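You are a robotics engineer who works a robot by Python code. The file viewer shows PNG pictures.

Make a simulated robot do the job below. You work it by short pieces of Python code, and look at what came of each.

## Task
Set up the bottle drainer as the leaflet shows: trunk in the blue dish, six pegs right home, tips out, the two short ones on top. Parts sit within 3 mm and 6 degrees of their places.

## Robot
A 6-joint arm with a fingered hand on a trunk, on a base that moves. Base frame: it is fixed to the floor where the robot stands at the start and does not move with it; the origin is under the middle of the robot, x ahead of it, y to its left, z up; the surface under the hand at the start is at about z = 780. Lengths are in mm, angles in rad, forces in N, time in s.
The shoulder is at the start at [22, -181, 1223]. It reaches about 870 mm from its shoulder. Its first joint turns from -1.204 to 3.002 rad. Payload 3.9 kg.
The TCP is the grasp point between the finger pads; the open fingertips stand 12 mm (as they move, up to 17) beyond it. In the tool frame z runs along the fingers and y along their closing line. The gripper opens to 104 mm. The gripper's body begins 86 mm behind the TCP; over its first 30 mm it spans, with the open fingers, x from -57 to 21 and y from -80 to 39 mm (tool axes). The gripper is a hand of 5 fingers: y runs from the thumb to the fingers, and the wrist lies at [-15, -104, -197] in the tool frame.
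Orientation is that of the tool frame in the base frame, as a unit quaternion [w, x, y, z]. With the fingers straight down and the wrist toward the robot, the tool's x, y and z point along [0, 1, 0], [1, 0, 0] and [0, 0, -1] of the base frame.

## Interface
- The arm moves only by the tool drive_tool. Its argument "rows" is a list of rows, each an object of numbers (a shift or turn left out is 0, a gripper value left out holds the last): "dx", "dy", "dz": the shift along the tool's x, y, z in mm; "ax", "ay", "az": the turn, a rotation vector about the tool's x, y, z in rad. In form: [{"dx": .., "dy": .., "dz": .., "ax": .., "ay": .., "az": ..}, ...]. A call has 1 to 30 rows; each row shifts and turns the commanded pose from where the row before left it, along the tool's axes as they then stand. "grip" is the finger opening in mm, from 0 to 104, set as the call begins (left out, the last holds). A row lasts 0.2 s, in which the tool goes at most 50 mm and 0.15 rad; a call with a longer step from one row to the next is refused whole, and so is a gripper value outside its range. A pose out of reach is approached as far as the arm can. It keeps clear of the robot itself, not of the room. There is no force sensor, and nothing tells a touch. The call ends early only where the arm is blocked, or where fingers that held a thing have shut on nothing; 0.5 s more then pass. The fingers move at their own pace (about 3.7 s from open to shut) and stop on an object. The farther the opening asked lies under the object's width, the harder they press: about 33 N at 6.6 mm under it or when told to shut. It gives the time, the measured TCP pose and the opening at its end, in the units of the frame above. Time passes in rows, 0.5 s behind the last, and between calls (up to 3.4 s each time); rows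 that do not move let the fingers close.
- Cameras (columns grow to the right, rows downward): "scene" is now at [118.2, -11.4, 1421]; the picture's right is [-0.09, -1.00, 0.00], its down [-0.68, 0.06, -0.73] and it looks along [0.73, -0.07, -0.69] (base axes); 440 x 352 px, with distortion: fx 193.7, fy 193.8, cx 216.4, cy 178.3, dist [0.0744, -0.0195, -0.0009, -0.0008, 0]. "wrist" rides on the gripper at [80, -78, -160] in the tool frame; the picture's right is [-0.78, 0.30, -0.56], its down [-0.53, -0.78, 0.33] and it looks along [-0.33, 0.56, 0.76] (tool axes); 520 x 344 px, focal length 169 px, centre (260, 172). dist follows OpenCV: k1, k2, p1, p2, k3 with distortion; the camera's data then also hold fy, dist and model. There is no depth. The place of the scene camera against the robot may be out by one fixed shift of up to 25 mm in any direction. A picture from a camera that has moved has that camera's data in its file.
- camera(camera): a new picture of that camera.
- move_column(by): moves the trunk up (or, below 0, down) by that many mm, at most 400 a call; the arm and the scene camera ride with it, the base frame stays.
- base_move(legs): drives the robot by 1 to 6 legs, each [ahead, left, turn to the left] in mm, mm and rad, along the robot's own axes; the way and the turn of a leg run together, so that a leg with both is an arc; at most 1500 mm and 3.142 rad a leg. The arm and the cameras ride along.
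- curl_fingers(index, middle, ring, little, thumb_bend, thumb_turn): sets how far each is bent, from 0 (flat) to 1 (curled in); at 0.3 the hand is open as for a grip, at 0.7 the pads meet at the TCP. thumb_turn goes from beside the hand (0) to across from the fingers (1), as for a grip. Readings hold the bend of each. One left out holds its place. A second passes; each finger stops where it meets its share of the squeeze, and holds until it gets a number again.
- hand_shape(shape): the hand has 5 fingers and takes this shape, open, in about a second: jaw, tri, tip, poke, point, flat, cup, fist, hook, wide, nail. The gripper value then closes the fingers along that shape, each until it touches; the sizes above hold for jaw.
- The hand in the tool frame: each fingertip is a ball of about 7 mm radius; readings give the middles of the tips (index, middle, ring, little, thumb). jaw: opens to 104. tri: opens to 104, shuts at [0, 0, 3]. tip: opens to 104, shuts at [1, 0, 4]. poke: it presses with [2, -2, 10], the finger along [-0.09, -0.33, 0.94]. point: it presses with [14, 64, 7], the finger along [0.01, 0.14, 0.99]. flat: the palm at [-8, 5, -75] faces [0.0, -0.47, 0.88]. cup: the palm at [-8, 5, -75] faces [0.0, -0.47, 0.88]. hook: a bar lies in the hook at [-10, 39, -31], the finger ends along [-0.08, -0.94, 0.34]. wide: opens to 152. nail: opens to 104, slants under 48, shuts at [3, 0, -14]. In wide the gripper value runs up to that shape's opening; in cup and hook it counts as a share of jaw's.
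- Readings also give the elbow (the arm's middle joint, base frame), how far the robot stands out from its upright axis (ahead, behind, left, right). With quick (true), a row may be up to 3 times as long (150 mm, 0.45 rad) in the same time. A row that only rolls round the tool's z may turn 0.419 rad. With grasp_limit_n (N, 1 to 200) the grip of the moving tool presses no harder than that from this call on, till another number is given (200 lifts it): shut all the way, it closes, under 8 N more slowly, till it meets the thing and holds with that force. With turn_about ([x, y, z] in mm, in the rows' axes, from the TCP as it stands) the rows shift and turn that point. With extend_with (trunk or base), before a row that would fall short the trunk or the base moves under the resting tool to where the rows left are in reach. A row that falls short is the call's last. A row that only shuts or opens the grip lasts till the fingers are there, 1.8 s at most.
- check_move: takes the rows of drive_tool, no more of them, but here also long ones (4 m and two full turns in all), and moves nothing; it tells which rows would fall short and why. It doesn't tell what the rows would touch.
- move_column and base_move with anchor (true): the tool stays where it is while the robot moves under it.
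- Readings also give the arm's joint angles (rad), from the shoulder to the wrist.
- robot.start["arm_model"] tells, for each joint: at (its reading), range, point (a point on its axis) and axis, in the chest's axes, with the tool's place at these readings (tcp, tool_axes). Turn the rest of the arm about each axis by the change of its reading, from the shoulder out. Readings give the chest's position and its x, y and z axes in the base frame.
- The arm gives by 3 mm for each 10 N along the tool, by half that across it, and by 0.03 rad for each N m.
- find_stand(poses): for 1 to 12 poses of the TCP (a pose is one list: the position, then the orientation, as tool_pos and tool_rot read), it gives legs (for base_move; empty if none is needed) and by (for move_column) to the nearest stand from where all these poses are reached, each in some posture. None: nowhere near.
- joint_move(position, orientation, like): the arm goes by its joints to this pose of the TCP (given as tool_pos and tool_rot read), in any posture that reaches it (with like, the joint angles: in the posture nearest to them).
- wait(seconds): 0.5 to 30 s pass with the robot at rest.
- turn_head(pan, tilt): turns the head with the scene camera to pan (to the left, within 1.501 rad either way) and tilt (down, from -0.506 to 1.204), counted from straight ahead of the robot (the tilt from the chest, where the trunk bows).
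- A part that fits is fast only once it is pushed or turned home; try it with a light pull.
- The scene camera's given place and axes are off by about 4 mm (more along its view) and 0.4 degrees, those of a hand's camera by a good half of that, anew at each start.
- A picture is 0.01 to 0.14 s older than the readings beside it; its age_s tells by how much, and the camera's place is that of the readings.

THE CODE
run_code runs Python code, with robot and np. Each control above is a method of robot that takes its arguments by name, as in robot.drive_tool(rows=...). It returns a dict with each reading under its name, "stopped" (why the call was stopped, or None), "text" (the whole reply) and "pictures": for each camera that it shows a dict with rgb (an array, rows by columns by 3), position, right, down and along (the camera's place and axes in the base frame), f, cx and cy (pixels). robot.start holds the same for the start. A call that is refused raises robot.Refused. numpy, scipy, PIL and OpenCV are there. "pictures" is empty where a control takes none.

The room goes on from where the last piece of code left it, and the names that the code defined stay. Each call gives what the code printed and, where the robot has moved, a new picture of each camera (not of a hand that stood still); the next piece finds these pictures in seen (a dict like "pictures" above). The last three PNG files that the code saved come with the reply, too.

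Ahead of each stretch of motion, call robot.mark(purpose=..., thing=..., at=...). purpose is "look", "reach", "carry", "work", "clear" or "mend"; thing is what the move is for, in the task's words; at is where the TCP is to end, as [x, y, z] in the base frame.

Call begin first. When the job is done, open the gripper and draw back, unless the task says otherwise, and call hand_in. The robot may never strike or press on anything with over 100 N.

Request:
begin()

```text
The code runs in /workdir/runs/start0.
time: 0.0
tool_pos: [599.8, -108.8, 1193.4]
tool_rot: [0.0, 0.707, 0.707, 0.0]
finger_gap: 103.9
shape: jaw
bend: [0.3, 0.3, 0.3, 0.3, 0.3, 0.97]
fingertips: [[6.5, 57.7, 2.4], [-11.1, 59.4, 4.9], [-28.1, 59.1, 0.4], [-43.1, 57.3, -19.3], [-0.2, -58.6, 1.8]]
joint angles: [1.246, -0.309, 0.0, 1.456, -0.291, -2.012, 0.038]
elbow: [327.0, -80.2, 1137.0]
trunk travel left (down, up): [-328.0, 129.0]
robot x, y, heading: [1.2, 2.1, 0.004]
stands out: [677.0, 284.0, 284.0, 284.0]
chest position: [-15.4, -0.2, 1224.4]
chest axes: [[0.9989, 0.0001, -0.0472], [0.0, 1.0, 0.0012], [0.0472, -0.0012, 0.9989]]
head pan, tilt: [-0.093, 0.707]
at 0 s; pictures: scene, wrist
```

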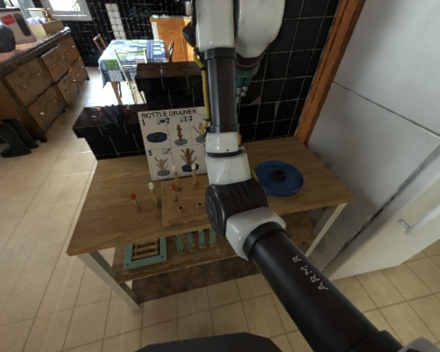

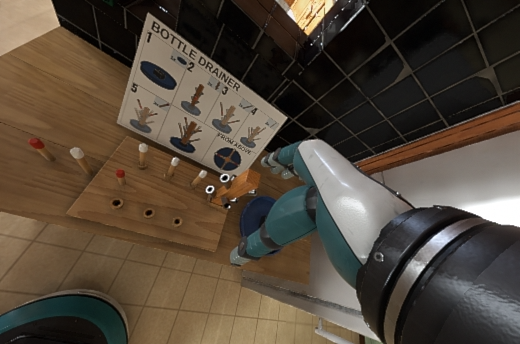

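```python
from PIL import Image
import cv2, json
s=robot.start
for k,v in s.items():
    if k not in('pictures','text'): print(k,v)
for n,p in s['pictures'].items():
    print(n,{k:v for k,v in p.items() if k!='rgb'})
def up(p,name,box=None,k=3):
    im=Image.fromarray(np.asarray(p['rgb'] if isinstance(p,dict) else p).astype('uint8'))
    if box: im=im.crop(box)
    im=im.resize((int(im.width*k),int(im.height*k)),Image.BICUBIC); im.save(name)
up(s['pictures']['scene'],'a.png',(60,80,360,290),4)
up(s['pictures']['wrist'],'b.png',(0,0,320,280),4)
up(s['pictures']['wrist'],'c.png',(110,10,290,190),7)
```

```text
stopped None
time 0.0
tool_pos [599.8, -108.8, 1193.4]
tool_rot [0.0, 0.707, 0.707, 0.0]
finger_gap 103.9
shape jaw
bend [0.3, 0.3, 0.3, 0.3, 0.3, 0.97]
fingertips [[6.5, 57.7, 2.4], [-11.1, 59.4, 4.9], [-28.1, 59.1, 0.4], [-43.1, 57.3, -19.3], [-0.2, -58.6, 1.8]]
joint angles [1.246, -0.309, 0.0, 1.456, -0.291, -2.012, 0.038]
elbow [327.0, -80.2, 1137.0]
trunk travel left (down, up) [-328.0, 129.0]
robot x, y, heading [1.2, 2.1, 0.004]
stands out [677.0, 284.0, 284.0, 284.0]
chest position [-15.4, -0.2, 1224.4]
chest axes [[0.9989, 0.0001, -0.0472], [0.0, 1.0, 0.0012], [0.0472, -0.0012, 0.9989]]
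head pan, tilt [-0.093, 0.707]
arm_model {'at': [1.24564, -0.30892, 0.0, 1.45491, -0.29095, -2.01324, 0.03857], 'range': [[-1.15192, 2.96706], [-0.40143, 2.56563], [0.0, 0.0], [0.03491, 2.51327], [-2.86234, 2.86234], [-2.00713, 2.00713], [-3.00197, 3.00197]], 'point': [[37.4, -110.1, 1.1], [37.4, -179.8, 1.2], [127.1, -149.6, -28.8], [345.9, -79.3, -70.7], [412.3, -66.7, 5.0], [500.6, -121.0, 193.5], [535.8, -121.0, 151.3]], 'axis': [[-0.0001, -1.0, 0.0012], [-0.3175, -0.0012, -0.9483], [0.0, 0.0, 0.0], [0.2883, -0.9528, -0.0953], [0.4199, 0.0363, 0.9069], [0.0293, -0.9992, 0.0264], [0.64, -0.0015, -0.7684]], 'slides': [False, False, False, False, False, False, False], 'tcp': [614.6, -106.3, 1.6], 'tool_axes': [[0.0003, 1.0, -0.0017], [0.9988, -0.0003, 0.0487], [0.0487, -0.0017, -0.9988]]}
scene {'position': array([ 118.2,  -11.4, 1421. ]), 'right': array([-0.0923, -0.9957,  0.0031]), 'down': array([-0.6823,  0.061 , -0.7285]), 'along': array([ 0.7252, -0.0694, -0.685 ]), 'f': 193.7, 'cx': 216.4, 'cy': 178.3, 'fy': 193.8, 'dist': array([ 0.0744, -0.0195, -0.0009, -0.0008,  0.    ]), 'model': 'radial', 'age_s': 0.025}
wrist {'position': array([ 523.6,  -27.9, 1354.3]), 'right': array([ 0.2964, -0.7772,  0.555 ]), 'down': array([-0.7776, -0.5338, -0.3322]), 'along': array([ 0.5545, -0.3332, -0.7626]), 'f': 169.1, 'cx': 260.0, 'cy': 172.0, 'age_s': 0.022}
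at 0 s; pictures: a.png, b.png, c.png
```

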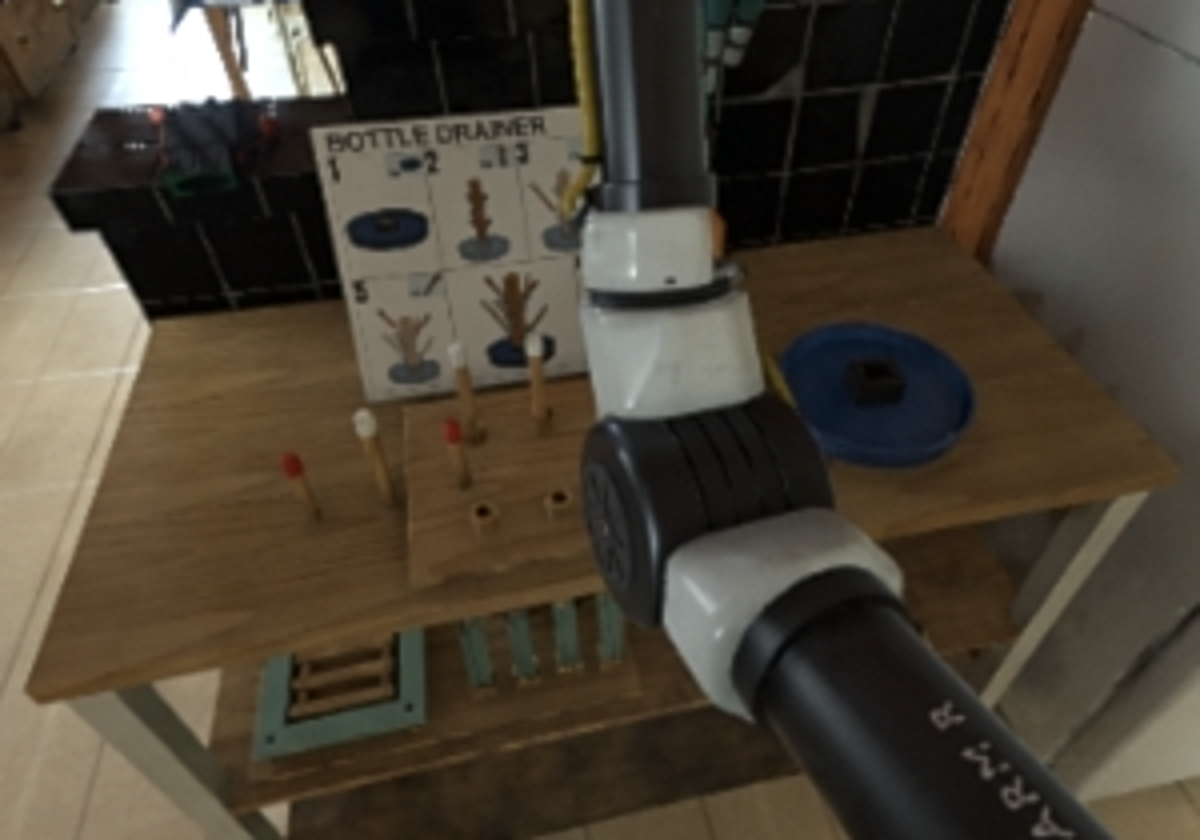

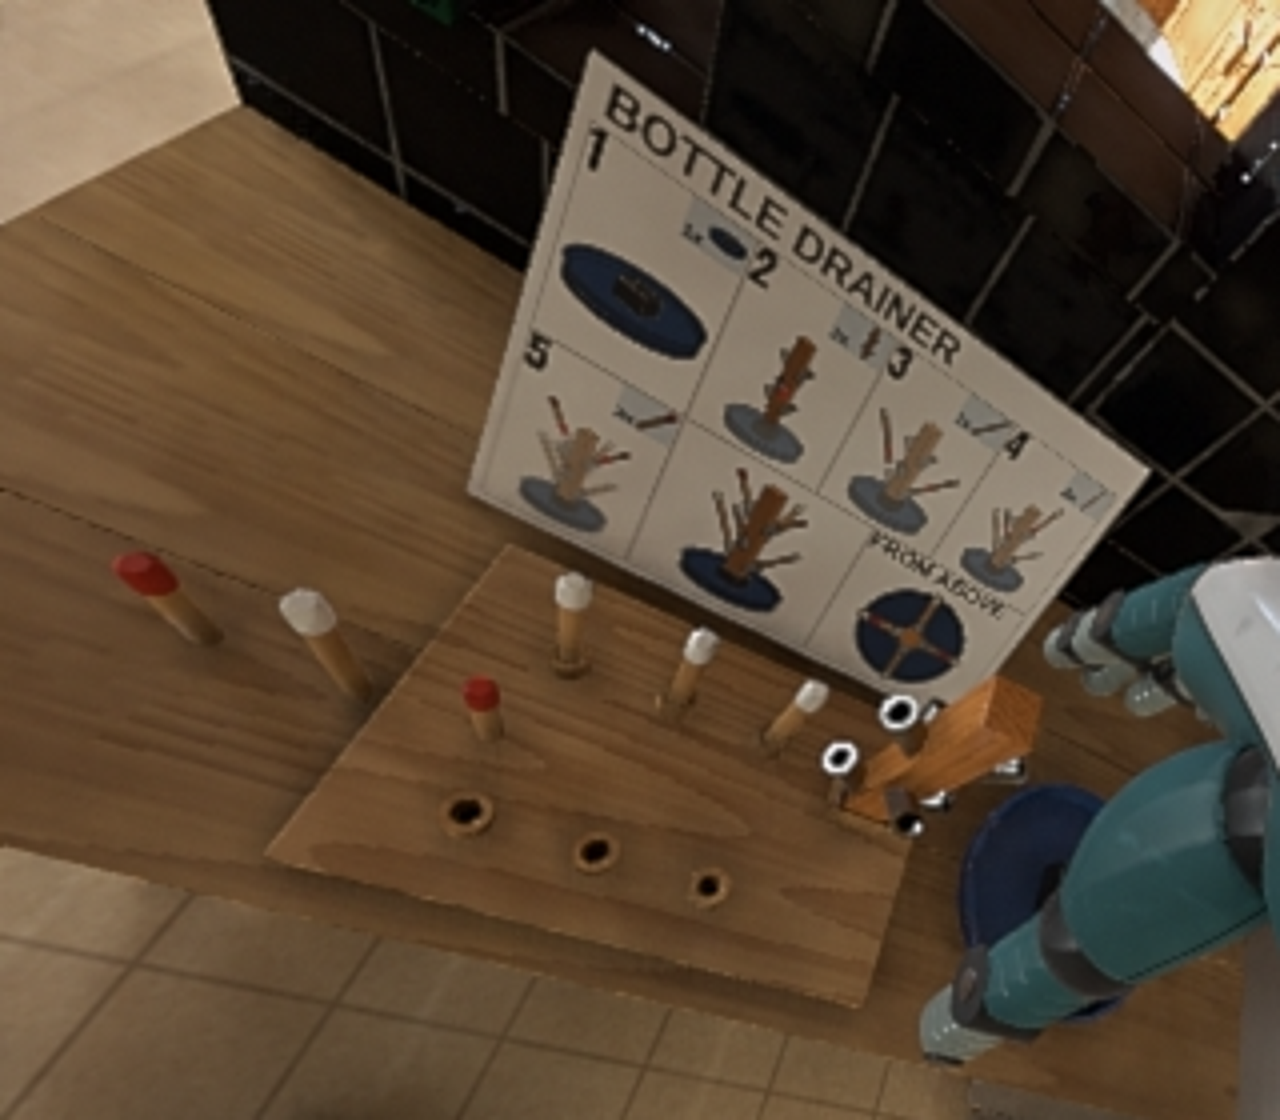

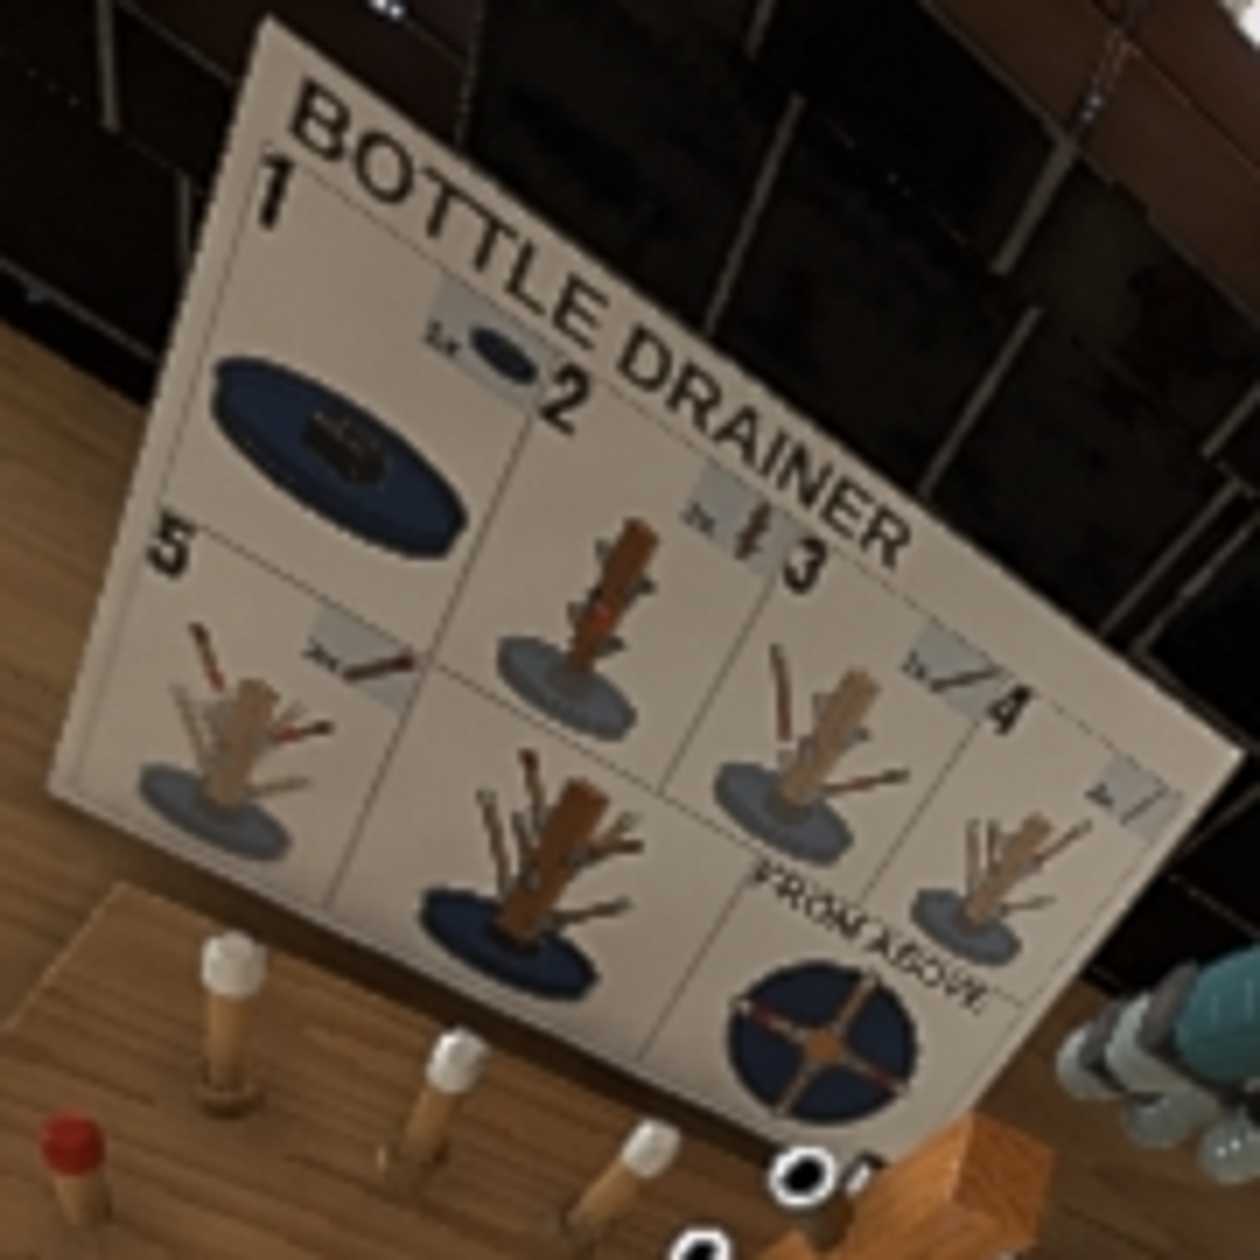

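```python
from scipy.spatial.transform import Rotation as Rot
from scipy.optimize import least_squares
np.set_printoptions(precision=3,suppress=True,linewidth=160)
def K(p): return np.array([[p['f'],0,p['cx']],[0,p.get('fy',p['f']),p['cy']],[0,0,1.]])
def Rc(p): return np.array([p['right'],p['down'],p['along']],float)
def proj(p,X):
    X=np.atleast_2d(np.asarray(X,float)); c=(X-p['position'])@Rc(p).T
    x=c[:,0]/c[:,2];y=c[:,1]/c[:,2]
    if 'dist' in p and p['dist'] is not None:
        k1,k2,p1,p2,k3=p['dist'];r2=x*x+y*y;g=1+k1*r2+k2*r2**2+k3*r2**3
        x,y=x*g+2*p1*x*y+p2*(r2+2*x*x),y*g+p1*(r2+2*y*y)+2*p2*x*y
    return np.c_[p['f']*x+p['cx'],p.get('fy',p['f'])*y+p['cy']]
def ray(p,uv):
    d=p.get('dist',None)
    n=cv2.undistortPoints(np.array([[uv]],float),K(p),np.zeros(5) if d is None else np.array(d,float))[0,0]
    v=Rc(p).T@np.array([n[0],n[1],1]);return v/np.linalg.norm(v)
def onz(p,uv,z):
    v=ray(p,uv);return p['position']+v*(z-p['position'][2])/v[2]
def tri(obs):
    A=np.zeros((3,3));b=np.zeros(3)
    for p,uv in obs:
        v=ray(p,uv);M=np.eye(3)-np.outer(v,v);A+=M;b+=M@p['position']
    X=np.linalg.solve(A,b)
    return X,[np.round(proj(p,X)[0]-uv,1) for p,uv in obs]
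S0=s['pictures']['scene'];W0=s['pictures']['wrist']
def sc(x,y): return (60+x/4-.5,80+y/4-.5)
def wr(x,y): return (x/4-.5,y/4-.5)
pts={'red1 tip':((292,465),(143,573)),'red1 foot':((317,517),(210,635)),'w1 tip':((365,423),(306,610)),'w1 foot':((390,503),(362,692)),
'red2 tip':((452,431),(481,693)),'red2 foot':((465,485),(489,733)),'w2 tip':((458,354),(572,590)),'w3 tip':((535,345),(701,645)),
'h1':((483,512),(466,812)),'h2':((558,498),(595,850)),'board FL':((410,587),(267,853)),'board BL':((404,407),(508,545)),'leaf TL':((310,130),(594,48)),'leaf BL':((367,400),(468,490)),'table BL':((152,321),(243,104))}
for k,(a,b) in pts.items(): print(k,*tri([(S0,sc(*a)),(W0,wr(*b))]))
for k,a in {'dish L':(778,385),'dish R':(975,400),'dish near':(890,466),'dish far':(855,322),'sock':(877,370),'tFL':(27,692),'tFR':(1178,468),'tBR':(940,228)}.items(): print(k,onz(S0,sc(*a),780),onz(S0,sc(*a),800))
up(W0,'a.png',(190,155,290,235),12)
up(S0,'b.png',(240,150,320,210),14)
up(W0,'c.png',(20,125,220,235),6)
```

```text
red1 tip [622.089 241.204 879.12 ] [array([2.1, 0.6]), array([-4.5, -3. ])]
red1 foot [623.335 239.63  801.556] [array([1.9, 0.5]), array([-3.6, -2.3])]
w1 tip [631.283 169.335 918.277] [array([2.1, 0.6]), array([-4.2, -2.9])]
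w1 foot [630.002 167.368 806.594] [array([2.5, 0.4]), array([-4.3, -2.6])]
red2 tip [639.075  96.293 894.417] [array([2.1, 0.3]), array([-3.6, -2.3])]
red2 foot [638.074  95.548 818.058] [array([1.8, 0.2]), array([-2.8, -1.6])]
w2 tip [701.386  88.96  935.63 ] [array([2.1, 0.4]), array([-3.2, -2.5])]
w3 tip [712.011  17.042 934.49 ] [array([1.6, 0.1]), array([-2.3, -1.6])]
h1 [588.962  73.006 834.569] [array([2. , 0.1]), array([-3.3, -1.7])]
h2 [598.604   2.396 836.629] [array([ 1.9, -0.1]), array([-2.7, -1.3])]
board FL [534.272 140.033 802.082] [array([2.1, 0.2]), array([-3.9, -1.8])]
board BL [756.877 168.224 817.296] [array([1.8, 0.4]), array([-2.7, -2.2])]
leaf TL [ 948.227  243.358 1044.783] [array([1.6, 1.3]), array([-1.9, -4.6])]
leaf BL [782.617 214.078 806.856] [array([1.8, 0.5]), array([-2.6, -2.3])]
table BL [967.361 506.62  790.758] [array([1.8, 1.1]), array([-3. , -4.1])]
dish L [ 798.518 -261.231  780.   ] [ 777.291 -253.436  800.   ]
dish R [ 751.601 -486.265  780.   ] [ 731.838 -471.448  800.   ]
dish near [ 658.565 -351.956  780.   ] [ 641.705 -341.33   800.   ]
dish far [ 911.609 -391.885  780.   ] [ 886.854 -380.014  800.   ]
sock [ 814.602 -389.576  780.   ] [ 792.873 -377.777  800.   ]
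tFL [482.409 453.542 780.   ] [471.045 439.035 800.   ]
tFR [ 630.461 -653.426  780.   ] [ 614.478 -633.394  800.   ]
tBR [1128.242 -591.164  780.   ] [1096.728 -573.075  800.   ]
at 0 s; pictures: a.png, b.png, c.png
```

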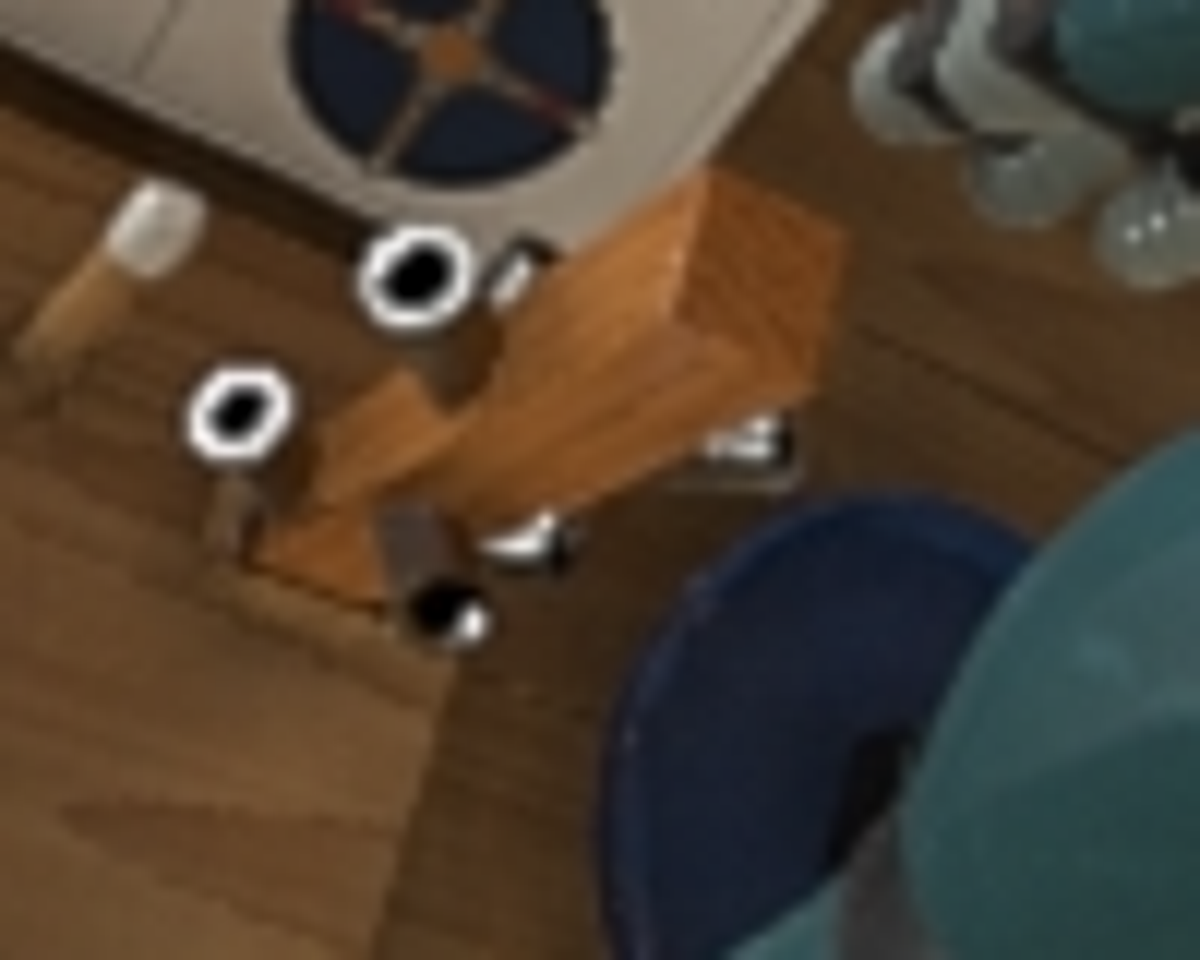

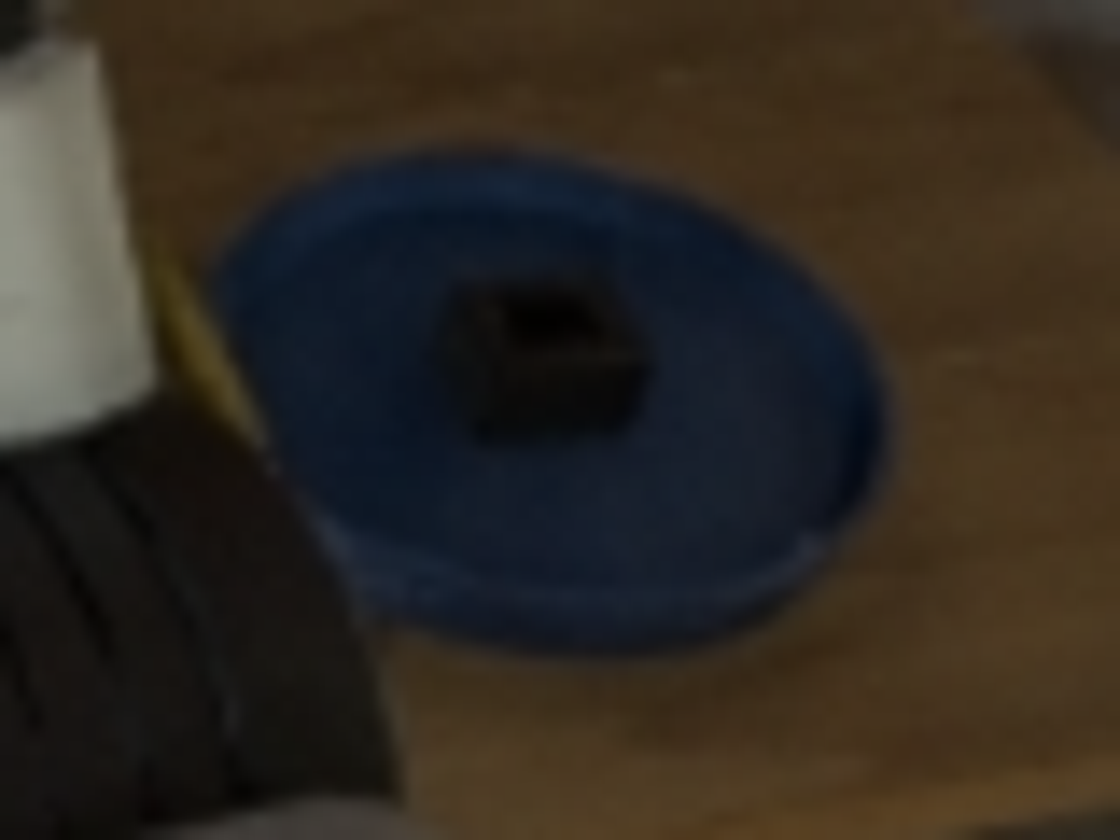

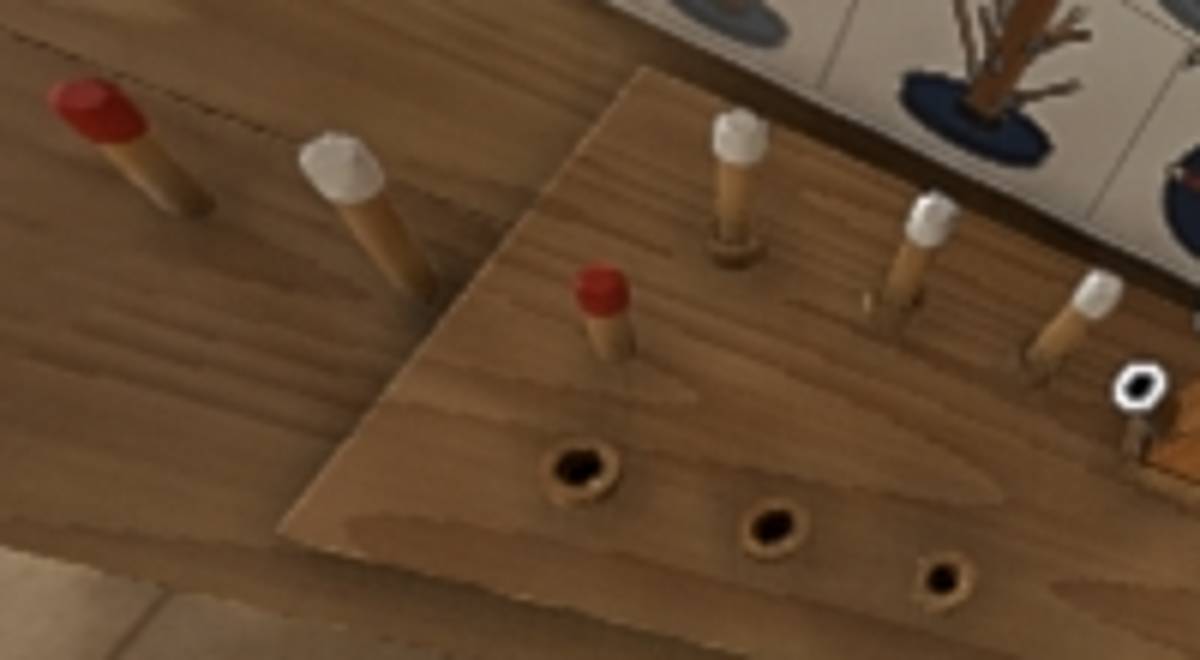

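```python
names=list(pts)
def shifted(p,d):
    q=dict(p);q['position']=p['position']+d;return q
def res(x):
    S=shifted(S0,x[:3]);r=[]
    for i,k in enumerate(names):
        X=x[3+3*i:6+3*i];a,b=pts[k]
        r+=list(proj(S,X)[0]-sc(*a))+list(proj(W0,X)[0]-wr(*b))
        if k in('red1 foot','w1 foot','table BL'): r.append((X[2]-781)/5)
    r+=list(x[:3]/30)
    return r
x0=np.r_[0,0,0,np.concatenate([tri([(S0,sc(*pts[k][0])),(W0,wr(*pts[k][1]))])[0] for k in names])]
o=least_squares(res,x0);print(o.x[:3],np.std(o.fun))
for i,k in enumerate(names):print(k,o.x[3+3*i:6+3*i])
dS=o.x[:3];S=shifted(S0,dS)
for k,a in {'dish L':(778,385),'dish R':(975,400),'dish near':(890,466),'dish far':(855,322),'sock':(877,370),'tFL':(27,692),'tFR':(1178,468),'tBR':(940,228)}.items(): print(k,onz(S,sc(*a),780),onz(S,sc(*a),800),onz(S,sc(*a),820))
def w12(x,y): return (190+x/12-.5,155+y/12-.5)
for z in(810,820,830): print('trunk foot corner',onz(W0,w12(255,560),z))
for z in(1000,1020,1040,1060,1080): print('top',[onz(W0,w12(*a),z) for a in[(675,318),(712,165),(845,235),(812,385)]])
print('w4',onz(W0,wr(811,696),915),'board FR',onz(W0,wr(862,1007),792))
am=s['arm_model']
AP=np.array(am['point']);AA=np.array(am['axis']);Q0=np.array(am['at']);RG=np.array(am['range']);JI=[0,1,3,4,5,6]
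def rotv(a,t):
    a=a/np.linalg.norm(a);Kx=np.array([[0,-a[2],a[1]],[a[2],0,-a[0]],[-a[1],a[0],0]]);return np.eye(3)+np.sin(t)*Kx+(1-np.cos(t))*Kx@Kx
def fk(q,full=False):
    R=np.eye(3);t=np.zeros(3);P=[];A=[]
    for j in JI:
        P.append(R@AP[j]+t);A.append(R@AA[j])
        Rj=rotv(AA[j],q[j]-Q0[j]);t=t+R@(AP[j]-Rj@AP[j]);R=R@Rj
    p=R@np.array(am['tcp'])+t;Rt=R@np.array(am['tool_axes']).T
    return (p,Rt,np.array(P),np.array(A)) if full else (p,Rt)
print(fk(np.zeros(7),True))
import time,os; print(os.cpu_count())
```

```text
[-10.543 -12.948  -8.233] 0.18799224998556974
red1 tip [623.884 241.602 862.877]
red1 foot [625.722 240.845 781.445]
w1 tip [634.136 168.555 900.973]
w1 foot [634.362 166.603 781.608]
red2 tip [643.569  93.726 873.203]
red2 foot [642.294  93.226 794.822]
w2 tip [709.02   86.53  914.625]
w3 tip [722.411  12.706 910.025]
h1 [591.421  69.613 811.734]
h2 [602.076  -3.338 811.753]
board FL [534.232 138.309 780.985]
board BL [765.027 167.864 794.585]
leaf TL [ 949.423  239.44  1037.622]
leaf BL [790.524 214.664 785.498]
table BL [969.727 504.695 780.137]
dish L [ 779.237 -270.97   780.   ] [ 758.01  -263.175  800.   ] [ 736.783 -255.38   820.   ]
dish R [ 732.922 -493.114  780.   ] [ 713.159 -478.297  800.   ] [ 693.396 -463.481  820.   ]
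dish near [ 641.082 -360.53   780.   ] [ 624.222 -349.904  800.   ] [ 607.362 -339.278  820.   ]
dish far [ 890.876 -399.946  780.   ] [ 866.12  -388.075  800.   ] [ 841.365 -376.203  820.   ]
sock [ 795.114 -397.667  780.   ] [ 773.386 -385.868  800.   ] [ 751.657 -374.068  820.   ]
tFL [467.188 434.622 780.   ] [455.825 420.115 800.   ] [444.461 405.608 820.   ]
tFR [ 613.339 -658.128  780.   ] [ 597.356 -638.096  800.   ] [ 581.372 -618.064  820.   ]
tBR [1104.726 -596.666  780.   ] [1073.212 -578.576  800.   ] [1041.697 -560.487  820.   ]
trunk foot corner [ 708.844 -138.204  810.   ]
trunk foot corner [ 705.441 -136.178  820.   ]
trunk foot corner [ 702.037 -134.151  830.   ]
top [array([ 732.713, -154.753, 1000.   ]), array([ 770.649, -148.72 , 1000.   ]), array([ 775.258, -184.683, 1000.   ]), array([ 737.129, -189.976, 1000.   ])]
top [array([ 720.908, -147.592, 1020.   ]), array([ 756.704, -141.899, 1020.   ]), array([ 761.052, -175.833, 1020.   ]), array([ 725.075, -180.826, 1020.   ])]
top [array([ 709.104, -140.432, 1040.   ]), array([ 742.758, -135.079, 1040.   ]), array([ 746.846, -166.982, 1040.   ]), array([ 713.022, -171.677, 1040.   ])]
top [array([ 697.3  , -133.271, 1060.   ]), array([ 728.812, -128.259, 1060.   ]), array([ 732.64 , -158.132, 1060.   ]), array([ 700.968, -162.528, 1060.   ])]
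top [array([ 685.496, -126.11 , 1080.   ]), array([ 714.866, -121.439, 1080.   ]), array([ 718.434, -149.282, 1080.   ]), array([ 688.915, -153.379, 1080.   ])]
w4 [728.915 -61.252 915.   ] board FR [ 582.255 -226.526  792.   ]
(array([   3.998, -227.516, -853.232]), array([[-0.   ,  0.8  , -0.6  ],
       [ 1.   , -0.001, -0.001],
       [-0.001, -0.6  , -0.8  ]]), array([[  37.4  , -110.1  ,    1.1  ],
       [  37.411, -179.8  ,    1.182],
       [  67.984, -180.212, -329.737],
       [  38.314, -180.247, -426.782],
       [  38.757, -242.317, -632.755],
       [  38.911, -242.3  , -687.708]]), array([[-0.   , -1.   ,  0.001],
       [-1.   ,  0.   , -0.002],
       [ 0.   , -1.   ,  0.001],
       [ 0.002, -0.001, -1.   ],
       [-0.   , -1.   ,  0.001],
       [ 0.002, -0.001, -1.   ]]))
2
at 0 s; pictures: none, as the robot has not moved
```

```python
th=np.radians(7.6);ex=np.array([np.cos(th),np.sin(th),0]);ey=np.array([-np.sin(th),np.cos(th),0]);ez=np.array([0,0,1.])
def onplane(p,uv,X0,n):
    v=ray(p,uv);return p['position']+v*((X0-p['position'])@n)/(v@n)
T0=np.array([726,-152,780.])
for a in[(415,275),(240,412),(455,370),(270,480),(750,438),(520,535)]:
    X=onplane(W0,w12(*a),T0,ex)-T0;print(a,X@ey,X[2])
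for a in[(445,610),(410,520),(515,272)]:
    X=onplane(W0,w12(*a),T0,ey)-T0;print(a,X@ex,X[2])
# rectified leaflet
src=np.float32([wr(594,48),wr(1150,470),wr(968,722),wr(468,490)]);dst=np.float32([[0,0],[1300,0],[1300,1000],[0,1000]])
H=cv2.getPerspectiveTransform(src,dst);im=cv2.warpPerspective(W0['rgb'],H,(1300,1000),flags=cv2.INTER_LANCZOS4)
Image.fromarray(np.clip(im*1.5,0,255).astype('uint8')).save('a.png')
g=(255*(S0['rgb']/255.)**0.5).astype('uint8');up(g,'b.png',(255,155,310,200),20)
up(g,'c.png',None,3)
```

```text
(415, 275) 46.61803905220752 199.55665569173925
(240, 412) 46.61939326833503 88.77686167756985
(455, 370) 21.045234413257948 164.27046268506479
(270, 480) 24.658501600926122 50.89333707617095
(750, 438) -39.56969101579475 195.70701300596818
(520, 535) -35.35071384466061 84.16922810501069
(445, 610) -46.17357233191852 145.62503235282657
(410, 520) -13.495318100629618 100.44803468267912
(515, 272) 51.949407580934384 119.93807717620018
at 0 s; pictures: a.png, b.png, c.png
```

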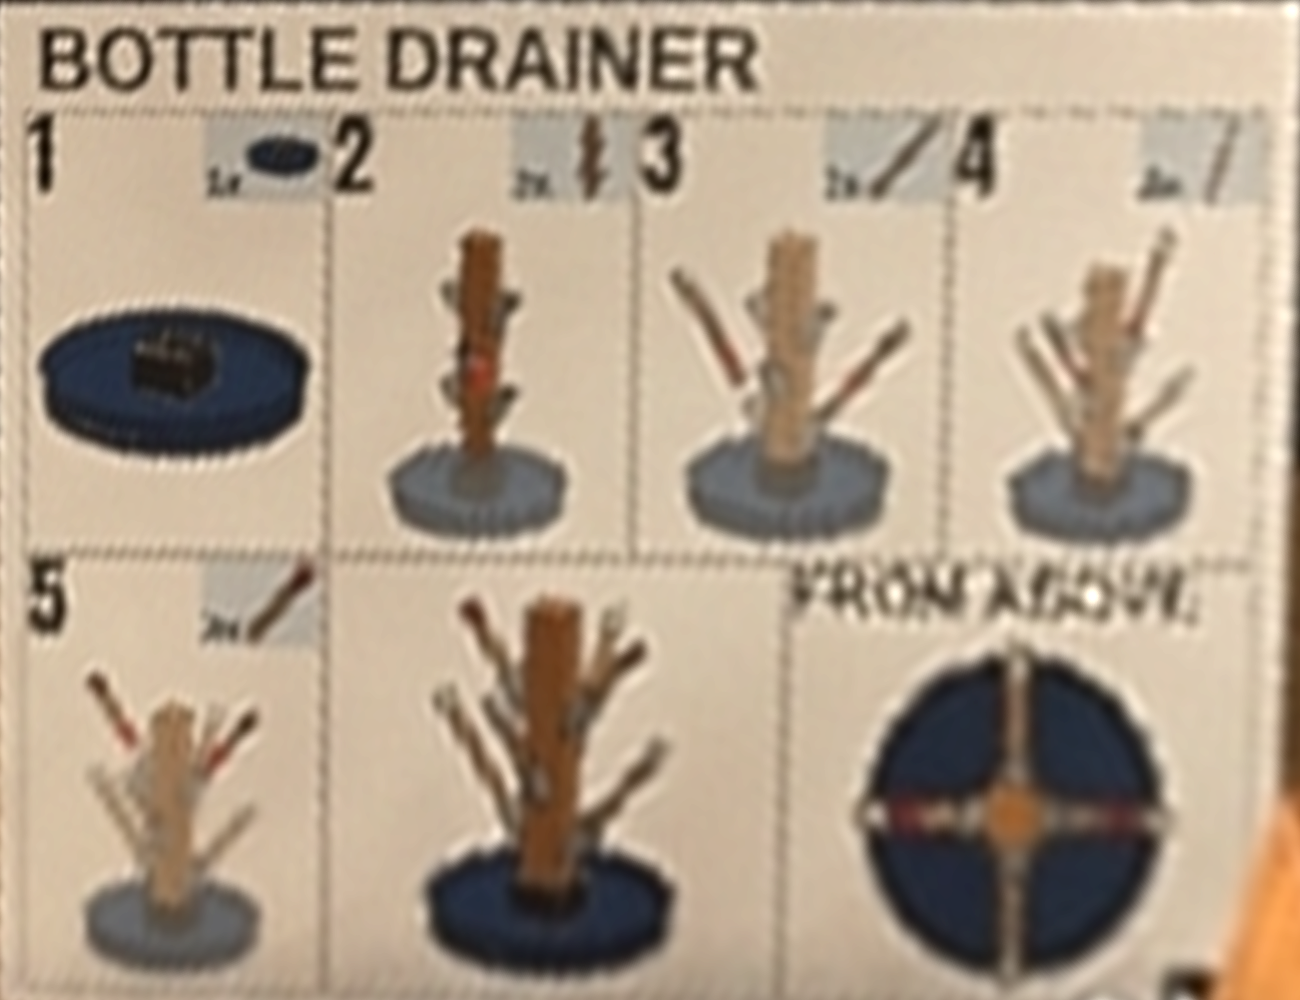

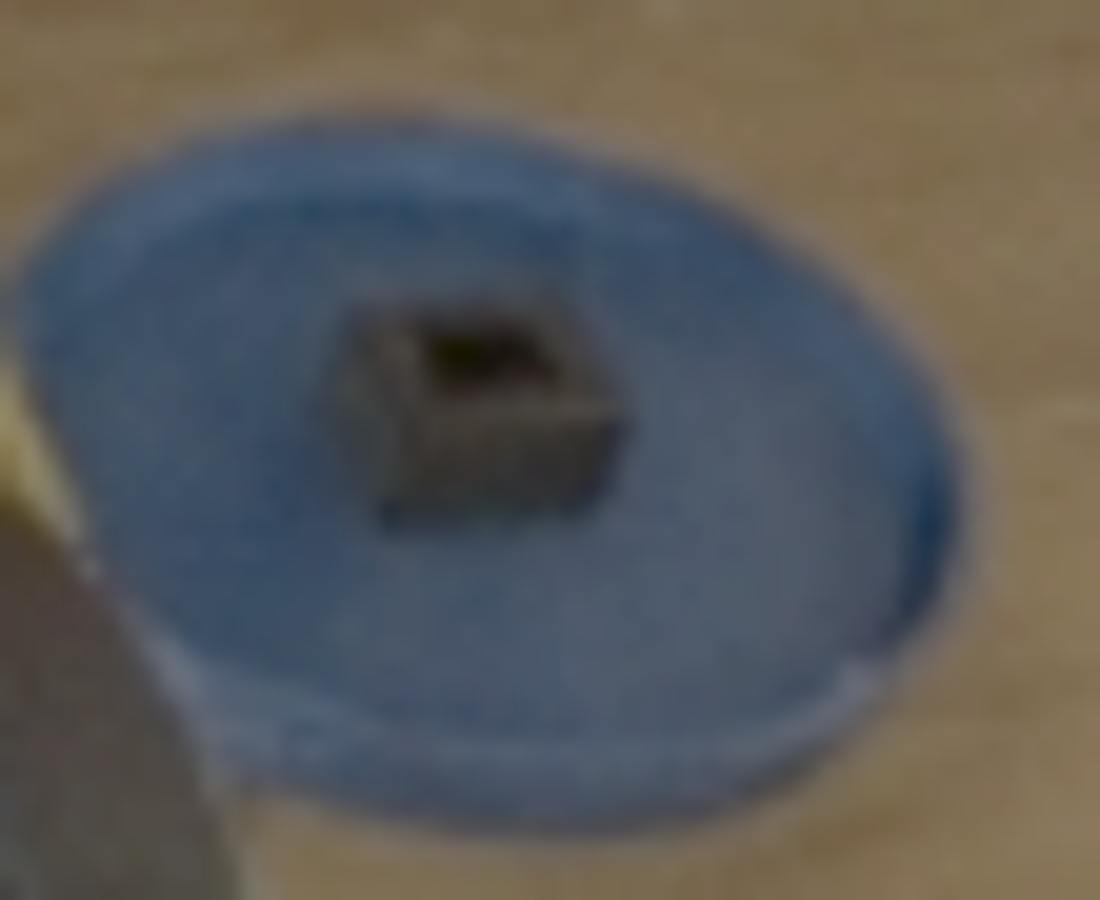

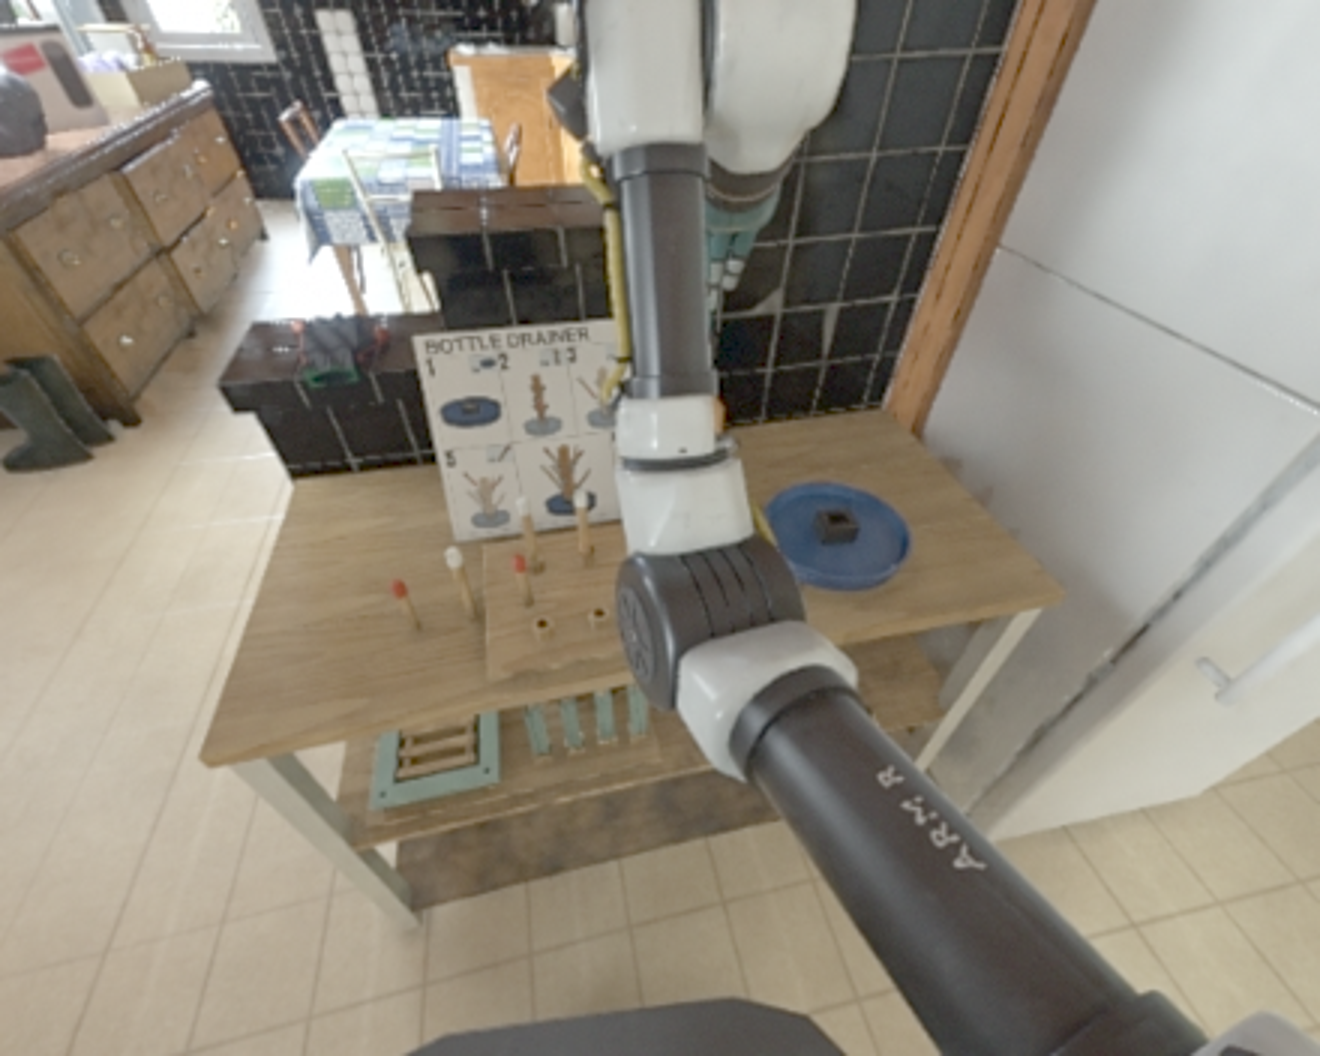

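```python
for a in[(985,838),(1320,745),(965,820),(915,790),(418,922)]: print(a,onz(S,(a[0]/3,a[1]/3),0))
def skew(a): return np.array([[0,-a[2],a[1]],[a[2],0,-a[0]],[-a[1],a[0],0]])
AAn=[AA[j]/np.linalg.norm(AA[j]) for j in JI];KX=[skew(a) for a in AAn]
LO=RG[JI,0];HI=RG[JI,1];TCP0=np.array(am['tcp']);RT0=Rot.from_matrix(np.array(am['tool_axes']).T).as_matrix()
def fkv(q):
    n=len(q);R=np.tile(np.eye(3),(n,1,1));t=np.zeros((n,3));P=[];A=[]
    for i,j in enumerate(JI):
        P.append(R@AP[j]+t);A.append(R@AAn[i]);d=(q[:,i]-Q0[j])[:,None,None]
        Rj=np.eye(3)+np.sin(d)*KX[i]+(1-np.cos(d))*(KX[i]@KX[i])
        t=t+(R@(AP[j]-Rj@AP[j])[...,None])[...,0];R=R@Rj
    return R@TCP0+t,R@RT0,np.stack(P,1),np.stack(A,1)
def jac(p,P,A): return np.concatenate([np.cross(A,p[:,None]-P)/300,A],2).transpose(0,2,1)
def ikv(p,R,q,it=40):
    q=q.copy()
    for _ in range(it):
        pp,RR,P,A=fkv(q);e=np.c_[(p-pp)/300,Rot.from_matrix(R@RR.transpose(0,2,1)).as_rotvec()]
        J=jac(pp,P,A);dq=(J.transpose(0,2,1)@np.linalg.solve(J@J.transpose(0,2,1)+0.002*np.eye(6),e[...,None]))[...,0]
        m=np.abs(dq).max(1,keepdims=True);q=np.clip(q+dq*np.minimum(1,0.4/(m+1e-9)),LO,HI)
    return q,np.linalg.norm(e,axis=1),np.linalg.svd(J,compute_uv=False)[:,-1]
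def Rz(a): return rotv(ez,a)
C0=np.array(s['chest position'])-[1.2,2.1,0];CR0=Rot.from_matrix(np.array(s['chest axes']).T).as_matrix()
def chest(x,y,h,dz): return Rz(h)@C0+[x,y,dz],Rz(h)@CR0
RD=np.array([[0,1,0],[1,0,0],[0,0,-1.]]).T
def Rdown(yaw): return Rz(yaw)@RD
def Rsock(u,yaw):
    ax=np.cross(ez,u);return rotv(ax,np.arccos(u[2]))@Rdown(yaw)
D0=np.array([745,-372,780.]);al=np.radians(35)
dirs={'L':ey,'R':-ey,'N':-ex,'F':ex}
tasks={}
for n,d,h,L in[('L1','L',95,100),('R1','R',95,100),('N2','N',150,100),('F2','F',150,100),('L3','L',205,65),('R3','R',205,65)]:
    u=dirs[d]*np.sin(al)+ez*np.cos(al);m=D0+dirs[d]*46+ez*h
    tasks[n]=([m+u*(L-25),m+u*(L+25)],u)
for n,X in{'r1':(624,241,855),'w1':(634,168,893),'r2':(643,93,866),'w2':(709,86,905),'w4':(729,-61,905),'T':(726,-152,1020),'D':(745,-372,1020)}.items():
    X=np.array(X,float);tasks[n]=([X,X+ez*70],ez)
yaws=np.radians(np.arange(-120,181,20))
seeds=np.array([[1.0,0.1,1.0,0,-1.3,0],[1,0.3,1,0.8,-1.2,-1],[1,0.3,1,-0.8,-1.2,1]])
def evalstand(st,tasks=tasks):
    c,CR=chest(*st);Ps=[];Rs=[]
    for n,(pp,u) in tasks.items():
        for y in yaws:
            R=Rsock(u,y) if u[2]<.999 else Rdown(y)
            for X in pp: Ps.append(CR.T@(X-c));Rs.append(CR.T@R)
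    Ps=np.array(Ps);Rs=np.array(Rs)
    q0=np.tile(seeds[0],(len(Ps),1));q0[:,5]=np.clip(-np.tile(np.repeat(yaws,2),len(tasks))+st[2],-2.5,2.5)
    q,e,sv=ikv(Ps,Rs,q0,25)
    mg=np.minimum(np.minimum(q-LO,HI-q).min(1),sv*2);mg[e>2e-3]=-e[e>2e-3]
    return mg.reshape(len(tasks),len(yaws),2).min(2),q.reshape(len(tasks),len(yaws),2,6)
t0=time.time();out=[]
for y in(-300,-200,-100,0,100):
  for h in(0,0.3,0.6,0.9):
    for dz in(-80,0,80):
        x=525-0.1336*y-335
        m,_=evalstand((x,y,h,dz));out.append((m.max(1).min(),(round(x),y,h,dz),m.max(1)))
out.sort(key=lambda a:-a[0]);print(list(tasks),time.time()-t0)
for o_ in out[:14]:print(o_)
```

```text
(985, 838) [ 550.336 -824.851    0.   ]
(1320, 745) [  702.385 -1743.761     0.   ]
(965, 820) [ 589.895 -800.037   -0.   ]
(915, 790) [ 662.883 -716.909    0.   ]
(418, 922) [500.773 406.349   0.   ]
['L1', 'R1', 'N2', 'F2', 'L3', 'R3', 'r1', 'w1', 'r2', 'w2', 'w4', 'T', 'D'] 2.9442195892333984
(np.float64(-0.10874326719225391), (217, -200, 0.6, 80), array([ 0.332,  0.218, -0.102,  0.032,  0.272,  0.14 , -0.109,  0.027,  0.085,  0.175,  0.293,  0.195,  0.112]))
(np.float64(-0.2460837654937113), (177, 100, 0.3, 80), array([ 0.594, -0.152, -0.246, -0.17 ,  0.404,  0.089,  0.014,  0.063,  0.256,  0.307,  0.517,  0.318,  0.225]))
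(np.float64(-0.24915177426380702), (203, -100, 0.6, 80), array([ 0.338,  0.075, -0.249,  0.1  ,  0.122, -0.122,  0.062,  0.057,  0.145,  0.232,  0.415,  0.234, -0.016]))
(np.float64(-0.27584771420427984), (190, 0, 0.3, 80), array([ 0.541,  0.277, -0.276, -0.015,  0.412,  0.187, -0.222, -0.111,  0.064,  0.147,  0.358,  0.332,  0.254]))
(np.float64(-0.28788330710181836), (217, -200, 0.6, 0), array([ 0.242,  0.044, -0.288, -0.176,  0.187, -0.101, -0.095,  0.009, -0.026,  0.085,  0.134,  0.039, -0.071]))
(np.float64(-0.3367426924697455), (190, 0, 0.3, 0), array([ 0.431,  0.185, -0.333, -0.012,  0.285,  0.112, -0.337, -0.265, -0.069,  0.069,  0.172,  0.153,  0.069]))
(np.float64(-0.37330235421140806), (177, 100, 0.3, -80), array([ 0.228, -0.036, -0.373, -0.168,  0.135, -0.023, -0.338, -0.314, -0.085,  0.039,  0.221,  0.141,  0.007]))
(np.float64(-0.4026093522036452), (217, -200, 0.6, -80), array([ 0.205, -0.168, -0.299, -0.403,  0.109, -0.221, -0.079, -0.09 , -0.105,  0.028,  0.026, -0.182, -0.019]))
(np.float64(-0.40830742550198007), (177, 100, 0.3, 0), array([ 0.388, -0.033, -0.408, -0.155,  0.225,  0.071, -0.126, -0.052,  0.098,  0.156,  0.387,  0.263,  0.114]))
(np.float64(-0.42254291903687485), (203, -100, 0.6, 0), array([ 0.163, -0.069, -0.423, -0.105,  0.002, -0.266,  0.01 , -0.023,  0.043,  0.113,  0.293,  0.232, -0.017]))
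(np.float64(-0.42662800423012553), (190, 0, 0.6, 80), array([ 0.261, -0.028, -0.427,  0.205, -0.046, -0.027,  0.129,  0.17 ,  0.33 ,  0.33 ,  0.402,  0.075,  0.016]))
(np.float64(-0.4310136047642836), (230, -300, 0.6, -80), array([ 0.037,  0.04 , -0.122, -0.392,  0.035,  0.069, -0.431, -0.172, -0.02 ,  0.084,  0.024, -0.185,  0.134]))
(np.float64(-0.4376929522363044), (230, -300, 0.9, 80), array([ 0.216, -0.312, -0.084,  0.231,  0.046, -0.438,  0.03 ,  0.192,  0.278,  0.367,  0.371,  0.311, -0.124]))
(np.float64(-0.45037634156810236), (190, 0, 0.3, -80), array([ 0.311,  0.146, -0.279, -0.081,  0.191, -0.004, -0.45 , -0.413, -0.298, -0.095,  0.027, -0.083,  0.091]))
at 0 s; pictures: none, as the robot has not moved
```

```python
def ikall(Ps,Rs,it=30):
    # seeds from closed-form guess of wrist angles, both branches
    n=len(Ps);res=[]
    ax7=Rs@(RT0.T@AAn[5]);Wp=Ps+Rs@(RT0.T@(AP[5]-TCP0))
    d=Wp-AP[1];r=np.linalg.norm(d,axis=1);el=np.arccos(np.clip((r**2-332**2-305**2-62**2)/(2*332*305),-1,0.98))
    q=np.zeros((n,6));q[:,2]=el+0.19;q[:,1]=np.clip(np.arcsin(np.clip(-d[:,1]/(r*np.cos(el/2)),-.97,.97)),-.4,2);q[:,0]=np.arctan2(d[:,0],-d[:,2])-np.arctan2(np.sin(el/2),np.cos(el/2)*np.cos(q[:,1]))-0.09
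    p0,R0,P,A=fkv(q);f=A[:,3];b=A[:,4];c=np.cross(b,f)
    for sg in(-1,1):
        qq=q.copy();qq[:,4]=sg*np.arccos(np.clip((ax7*f).sum(1),-1,1))
        qq[:,3]=np.arctan2(sg*(ax7*np.cross(f,c)).sum(1),sg*(ax7*c).sum(1))
        p1,R1,P1,A1=fkv(qq);qq[:,5]=(Rot.from_matrix(Rs@R1.transpose(0,2,1)).as_rotvec()*A1[:,5]).sum(1)
        qq,e,sv=ikv(Ps,Rs,np.clip(qq,LO,HI),it)
        mg=np.minimum(np.minimum(qq-LO,HI-qq).min(1),sv*2);mg[e>2e-3]=-e[e>2e-3]
        res.append((mg,qq))
    return res
yaws=np.radians(np.arange(-160,181,20))
def evalstand(st,tasks=tasks):
    c,CR=chest(*st);Ps=[];Rs=[]
    for n,(pp,u) in tasks.items():
        for y in yaws:
            R=Rsock(u,y) if u[2]<.999 else Rdown(y)
            for X in pp: Ps.append(CR.T@(X-c));Rs.append(CR.T@R)
    r=ikall(np.array(Ps),np.array(Rs),15)
    return np.array([a[0].reshape(len(tasks),len(yaws),2).min(2) for a in r]),np.array([a[1].reshape(len(tasks),len(yaws),2,6) for a in r])
t0=time.time();out=[]
for y in(-300,-200,-100,-50,0,50,100,200):
  for h in(0,0.2,0.4,0.6,0.8):
    for dz in(-150,0,60,120):
      for dd in(325,380,450):
        x=525-0.1336*y-dd
        m,_=evalstand((x,y,h,dz));out.append(((round(x),y,h,dz),m.max(2)))
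print(list(tasks),time.time()-t0)
for b in(0,1):
    out.sort(key=lambda a:-a[1][b].min())
    for o_ in out[:8]:print(b,o_[0],o_[1][b].round(2))
```

```text
['L1', 'R1', 'N2', 'F2', 'L3', 'R3', 'r1', 'w1', 'r2', 'w2', 'w4', 'T', 'D'] 30.979926347732544
0 (185, -300, 0.8, 60) [ 0.27  0.16 -0.02  0.09  0.13 -0.04 -0.09  0.12  0.25  0.33  0.36  0.18  0.06]
0 (102, -200, 0.8, 120) [ 0.39  0.13 -0.09 -0.02  0.22  0.05  0.13  0.37  0.49  0.54  0.64  0.42  0.11]
0 (172, -200, 0.6, 60) [ 0.36  0.2  -0.11  0.08  0.26  0.19 -0.07  0.08  0.16  0.26  0.33  0.14  0.17]
0 (102, -200, 0.6, 60) [ 0.43  0.21  0.02 -0.11  0.3   0.17 -0.08  0.15  0.26  0.31  0.46  0.18  0.23]
0 (102, -200, 0.6, 0) [ 0.34  0.17 -0.05 -0.11  0.22  0.14 -0.    0.15  0.25  0.34  0.34  0.05  0.23]
0 (172, -200, 0.8, 120) [ 0.31  0.02 -0.11  0.28  0.12 -0.02  0.17  0.29  0.38  0.44  0.57  0.36 -0.02]
0 (172, -200, 0.6, 120) [ 0.44  0.13  0.1   0.19  0.35  0.13 -0.12  0.09  0.19  0.27  0.45  0.25  0.27]
0 (158, -100, 0.4, 120) [ 0.49  0.33  0.   -0.03  0.43  0.24 -0.13  0.03  0.15  0.22  0.42  0.23  0.34]
1 (172, -200, 0.6, 120) [0.26 0.26 0.09 0.12 0.14 0.17 0.01 0.19 0.36 0.37 0.56 0.43 0.21]
1 (227, -200, 0.6, 120) [ 0.25  0.21  0.08  0.24  0.1   0.01 -0.01  0.21  0.3   0.36  0.52  0.36  0.04]
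1 (213, -100, 0.4, 120) [ 0.37  0.28 -0.01  0.25  0.2   0.19  0.02  0.16  0.26  0.34  0.47  0.36  0.27]
1 (227, -200, 0.6, 60) [ 0.18  0.17 -0.02  0.11  0.03 -0.01  0.03  0.2   0.24  0.32  0.41  0.28 -0.02]
1 (158, -100, 0.4, 60) [ 0.28  0.34 -0.04 -0.04  0.13  0.19  0.11  0.22  0.3   0.32  0.42  0.31  0.27]
1 (172, -200, 0.6, 0) [ 0.08  0.1  -0.01  0.09 -0.05  0.06  0.12  0.27  0.29  0.32  0.33  0.16 -0.01]
1 (172, -200, 0.6, 60) [ 0.15  0.14 -0.01  0.17  0.01  0.02 -0.06  0.28  0.31  0.36  0.45  0.3   0.1 ]
1 (207, -50, 0.2, 120) [ 0.33  0.48  0.2  -0.01  0.29  0.44 -0.07  0.06  0.19  0.26  0.4   0.32  0.49]
at 0 s; pictures: none, as the robot has not moved
```

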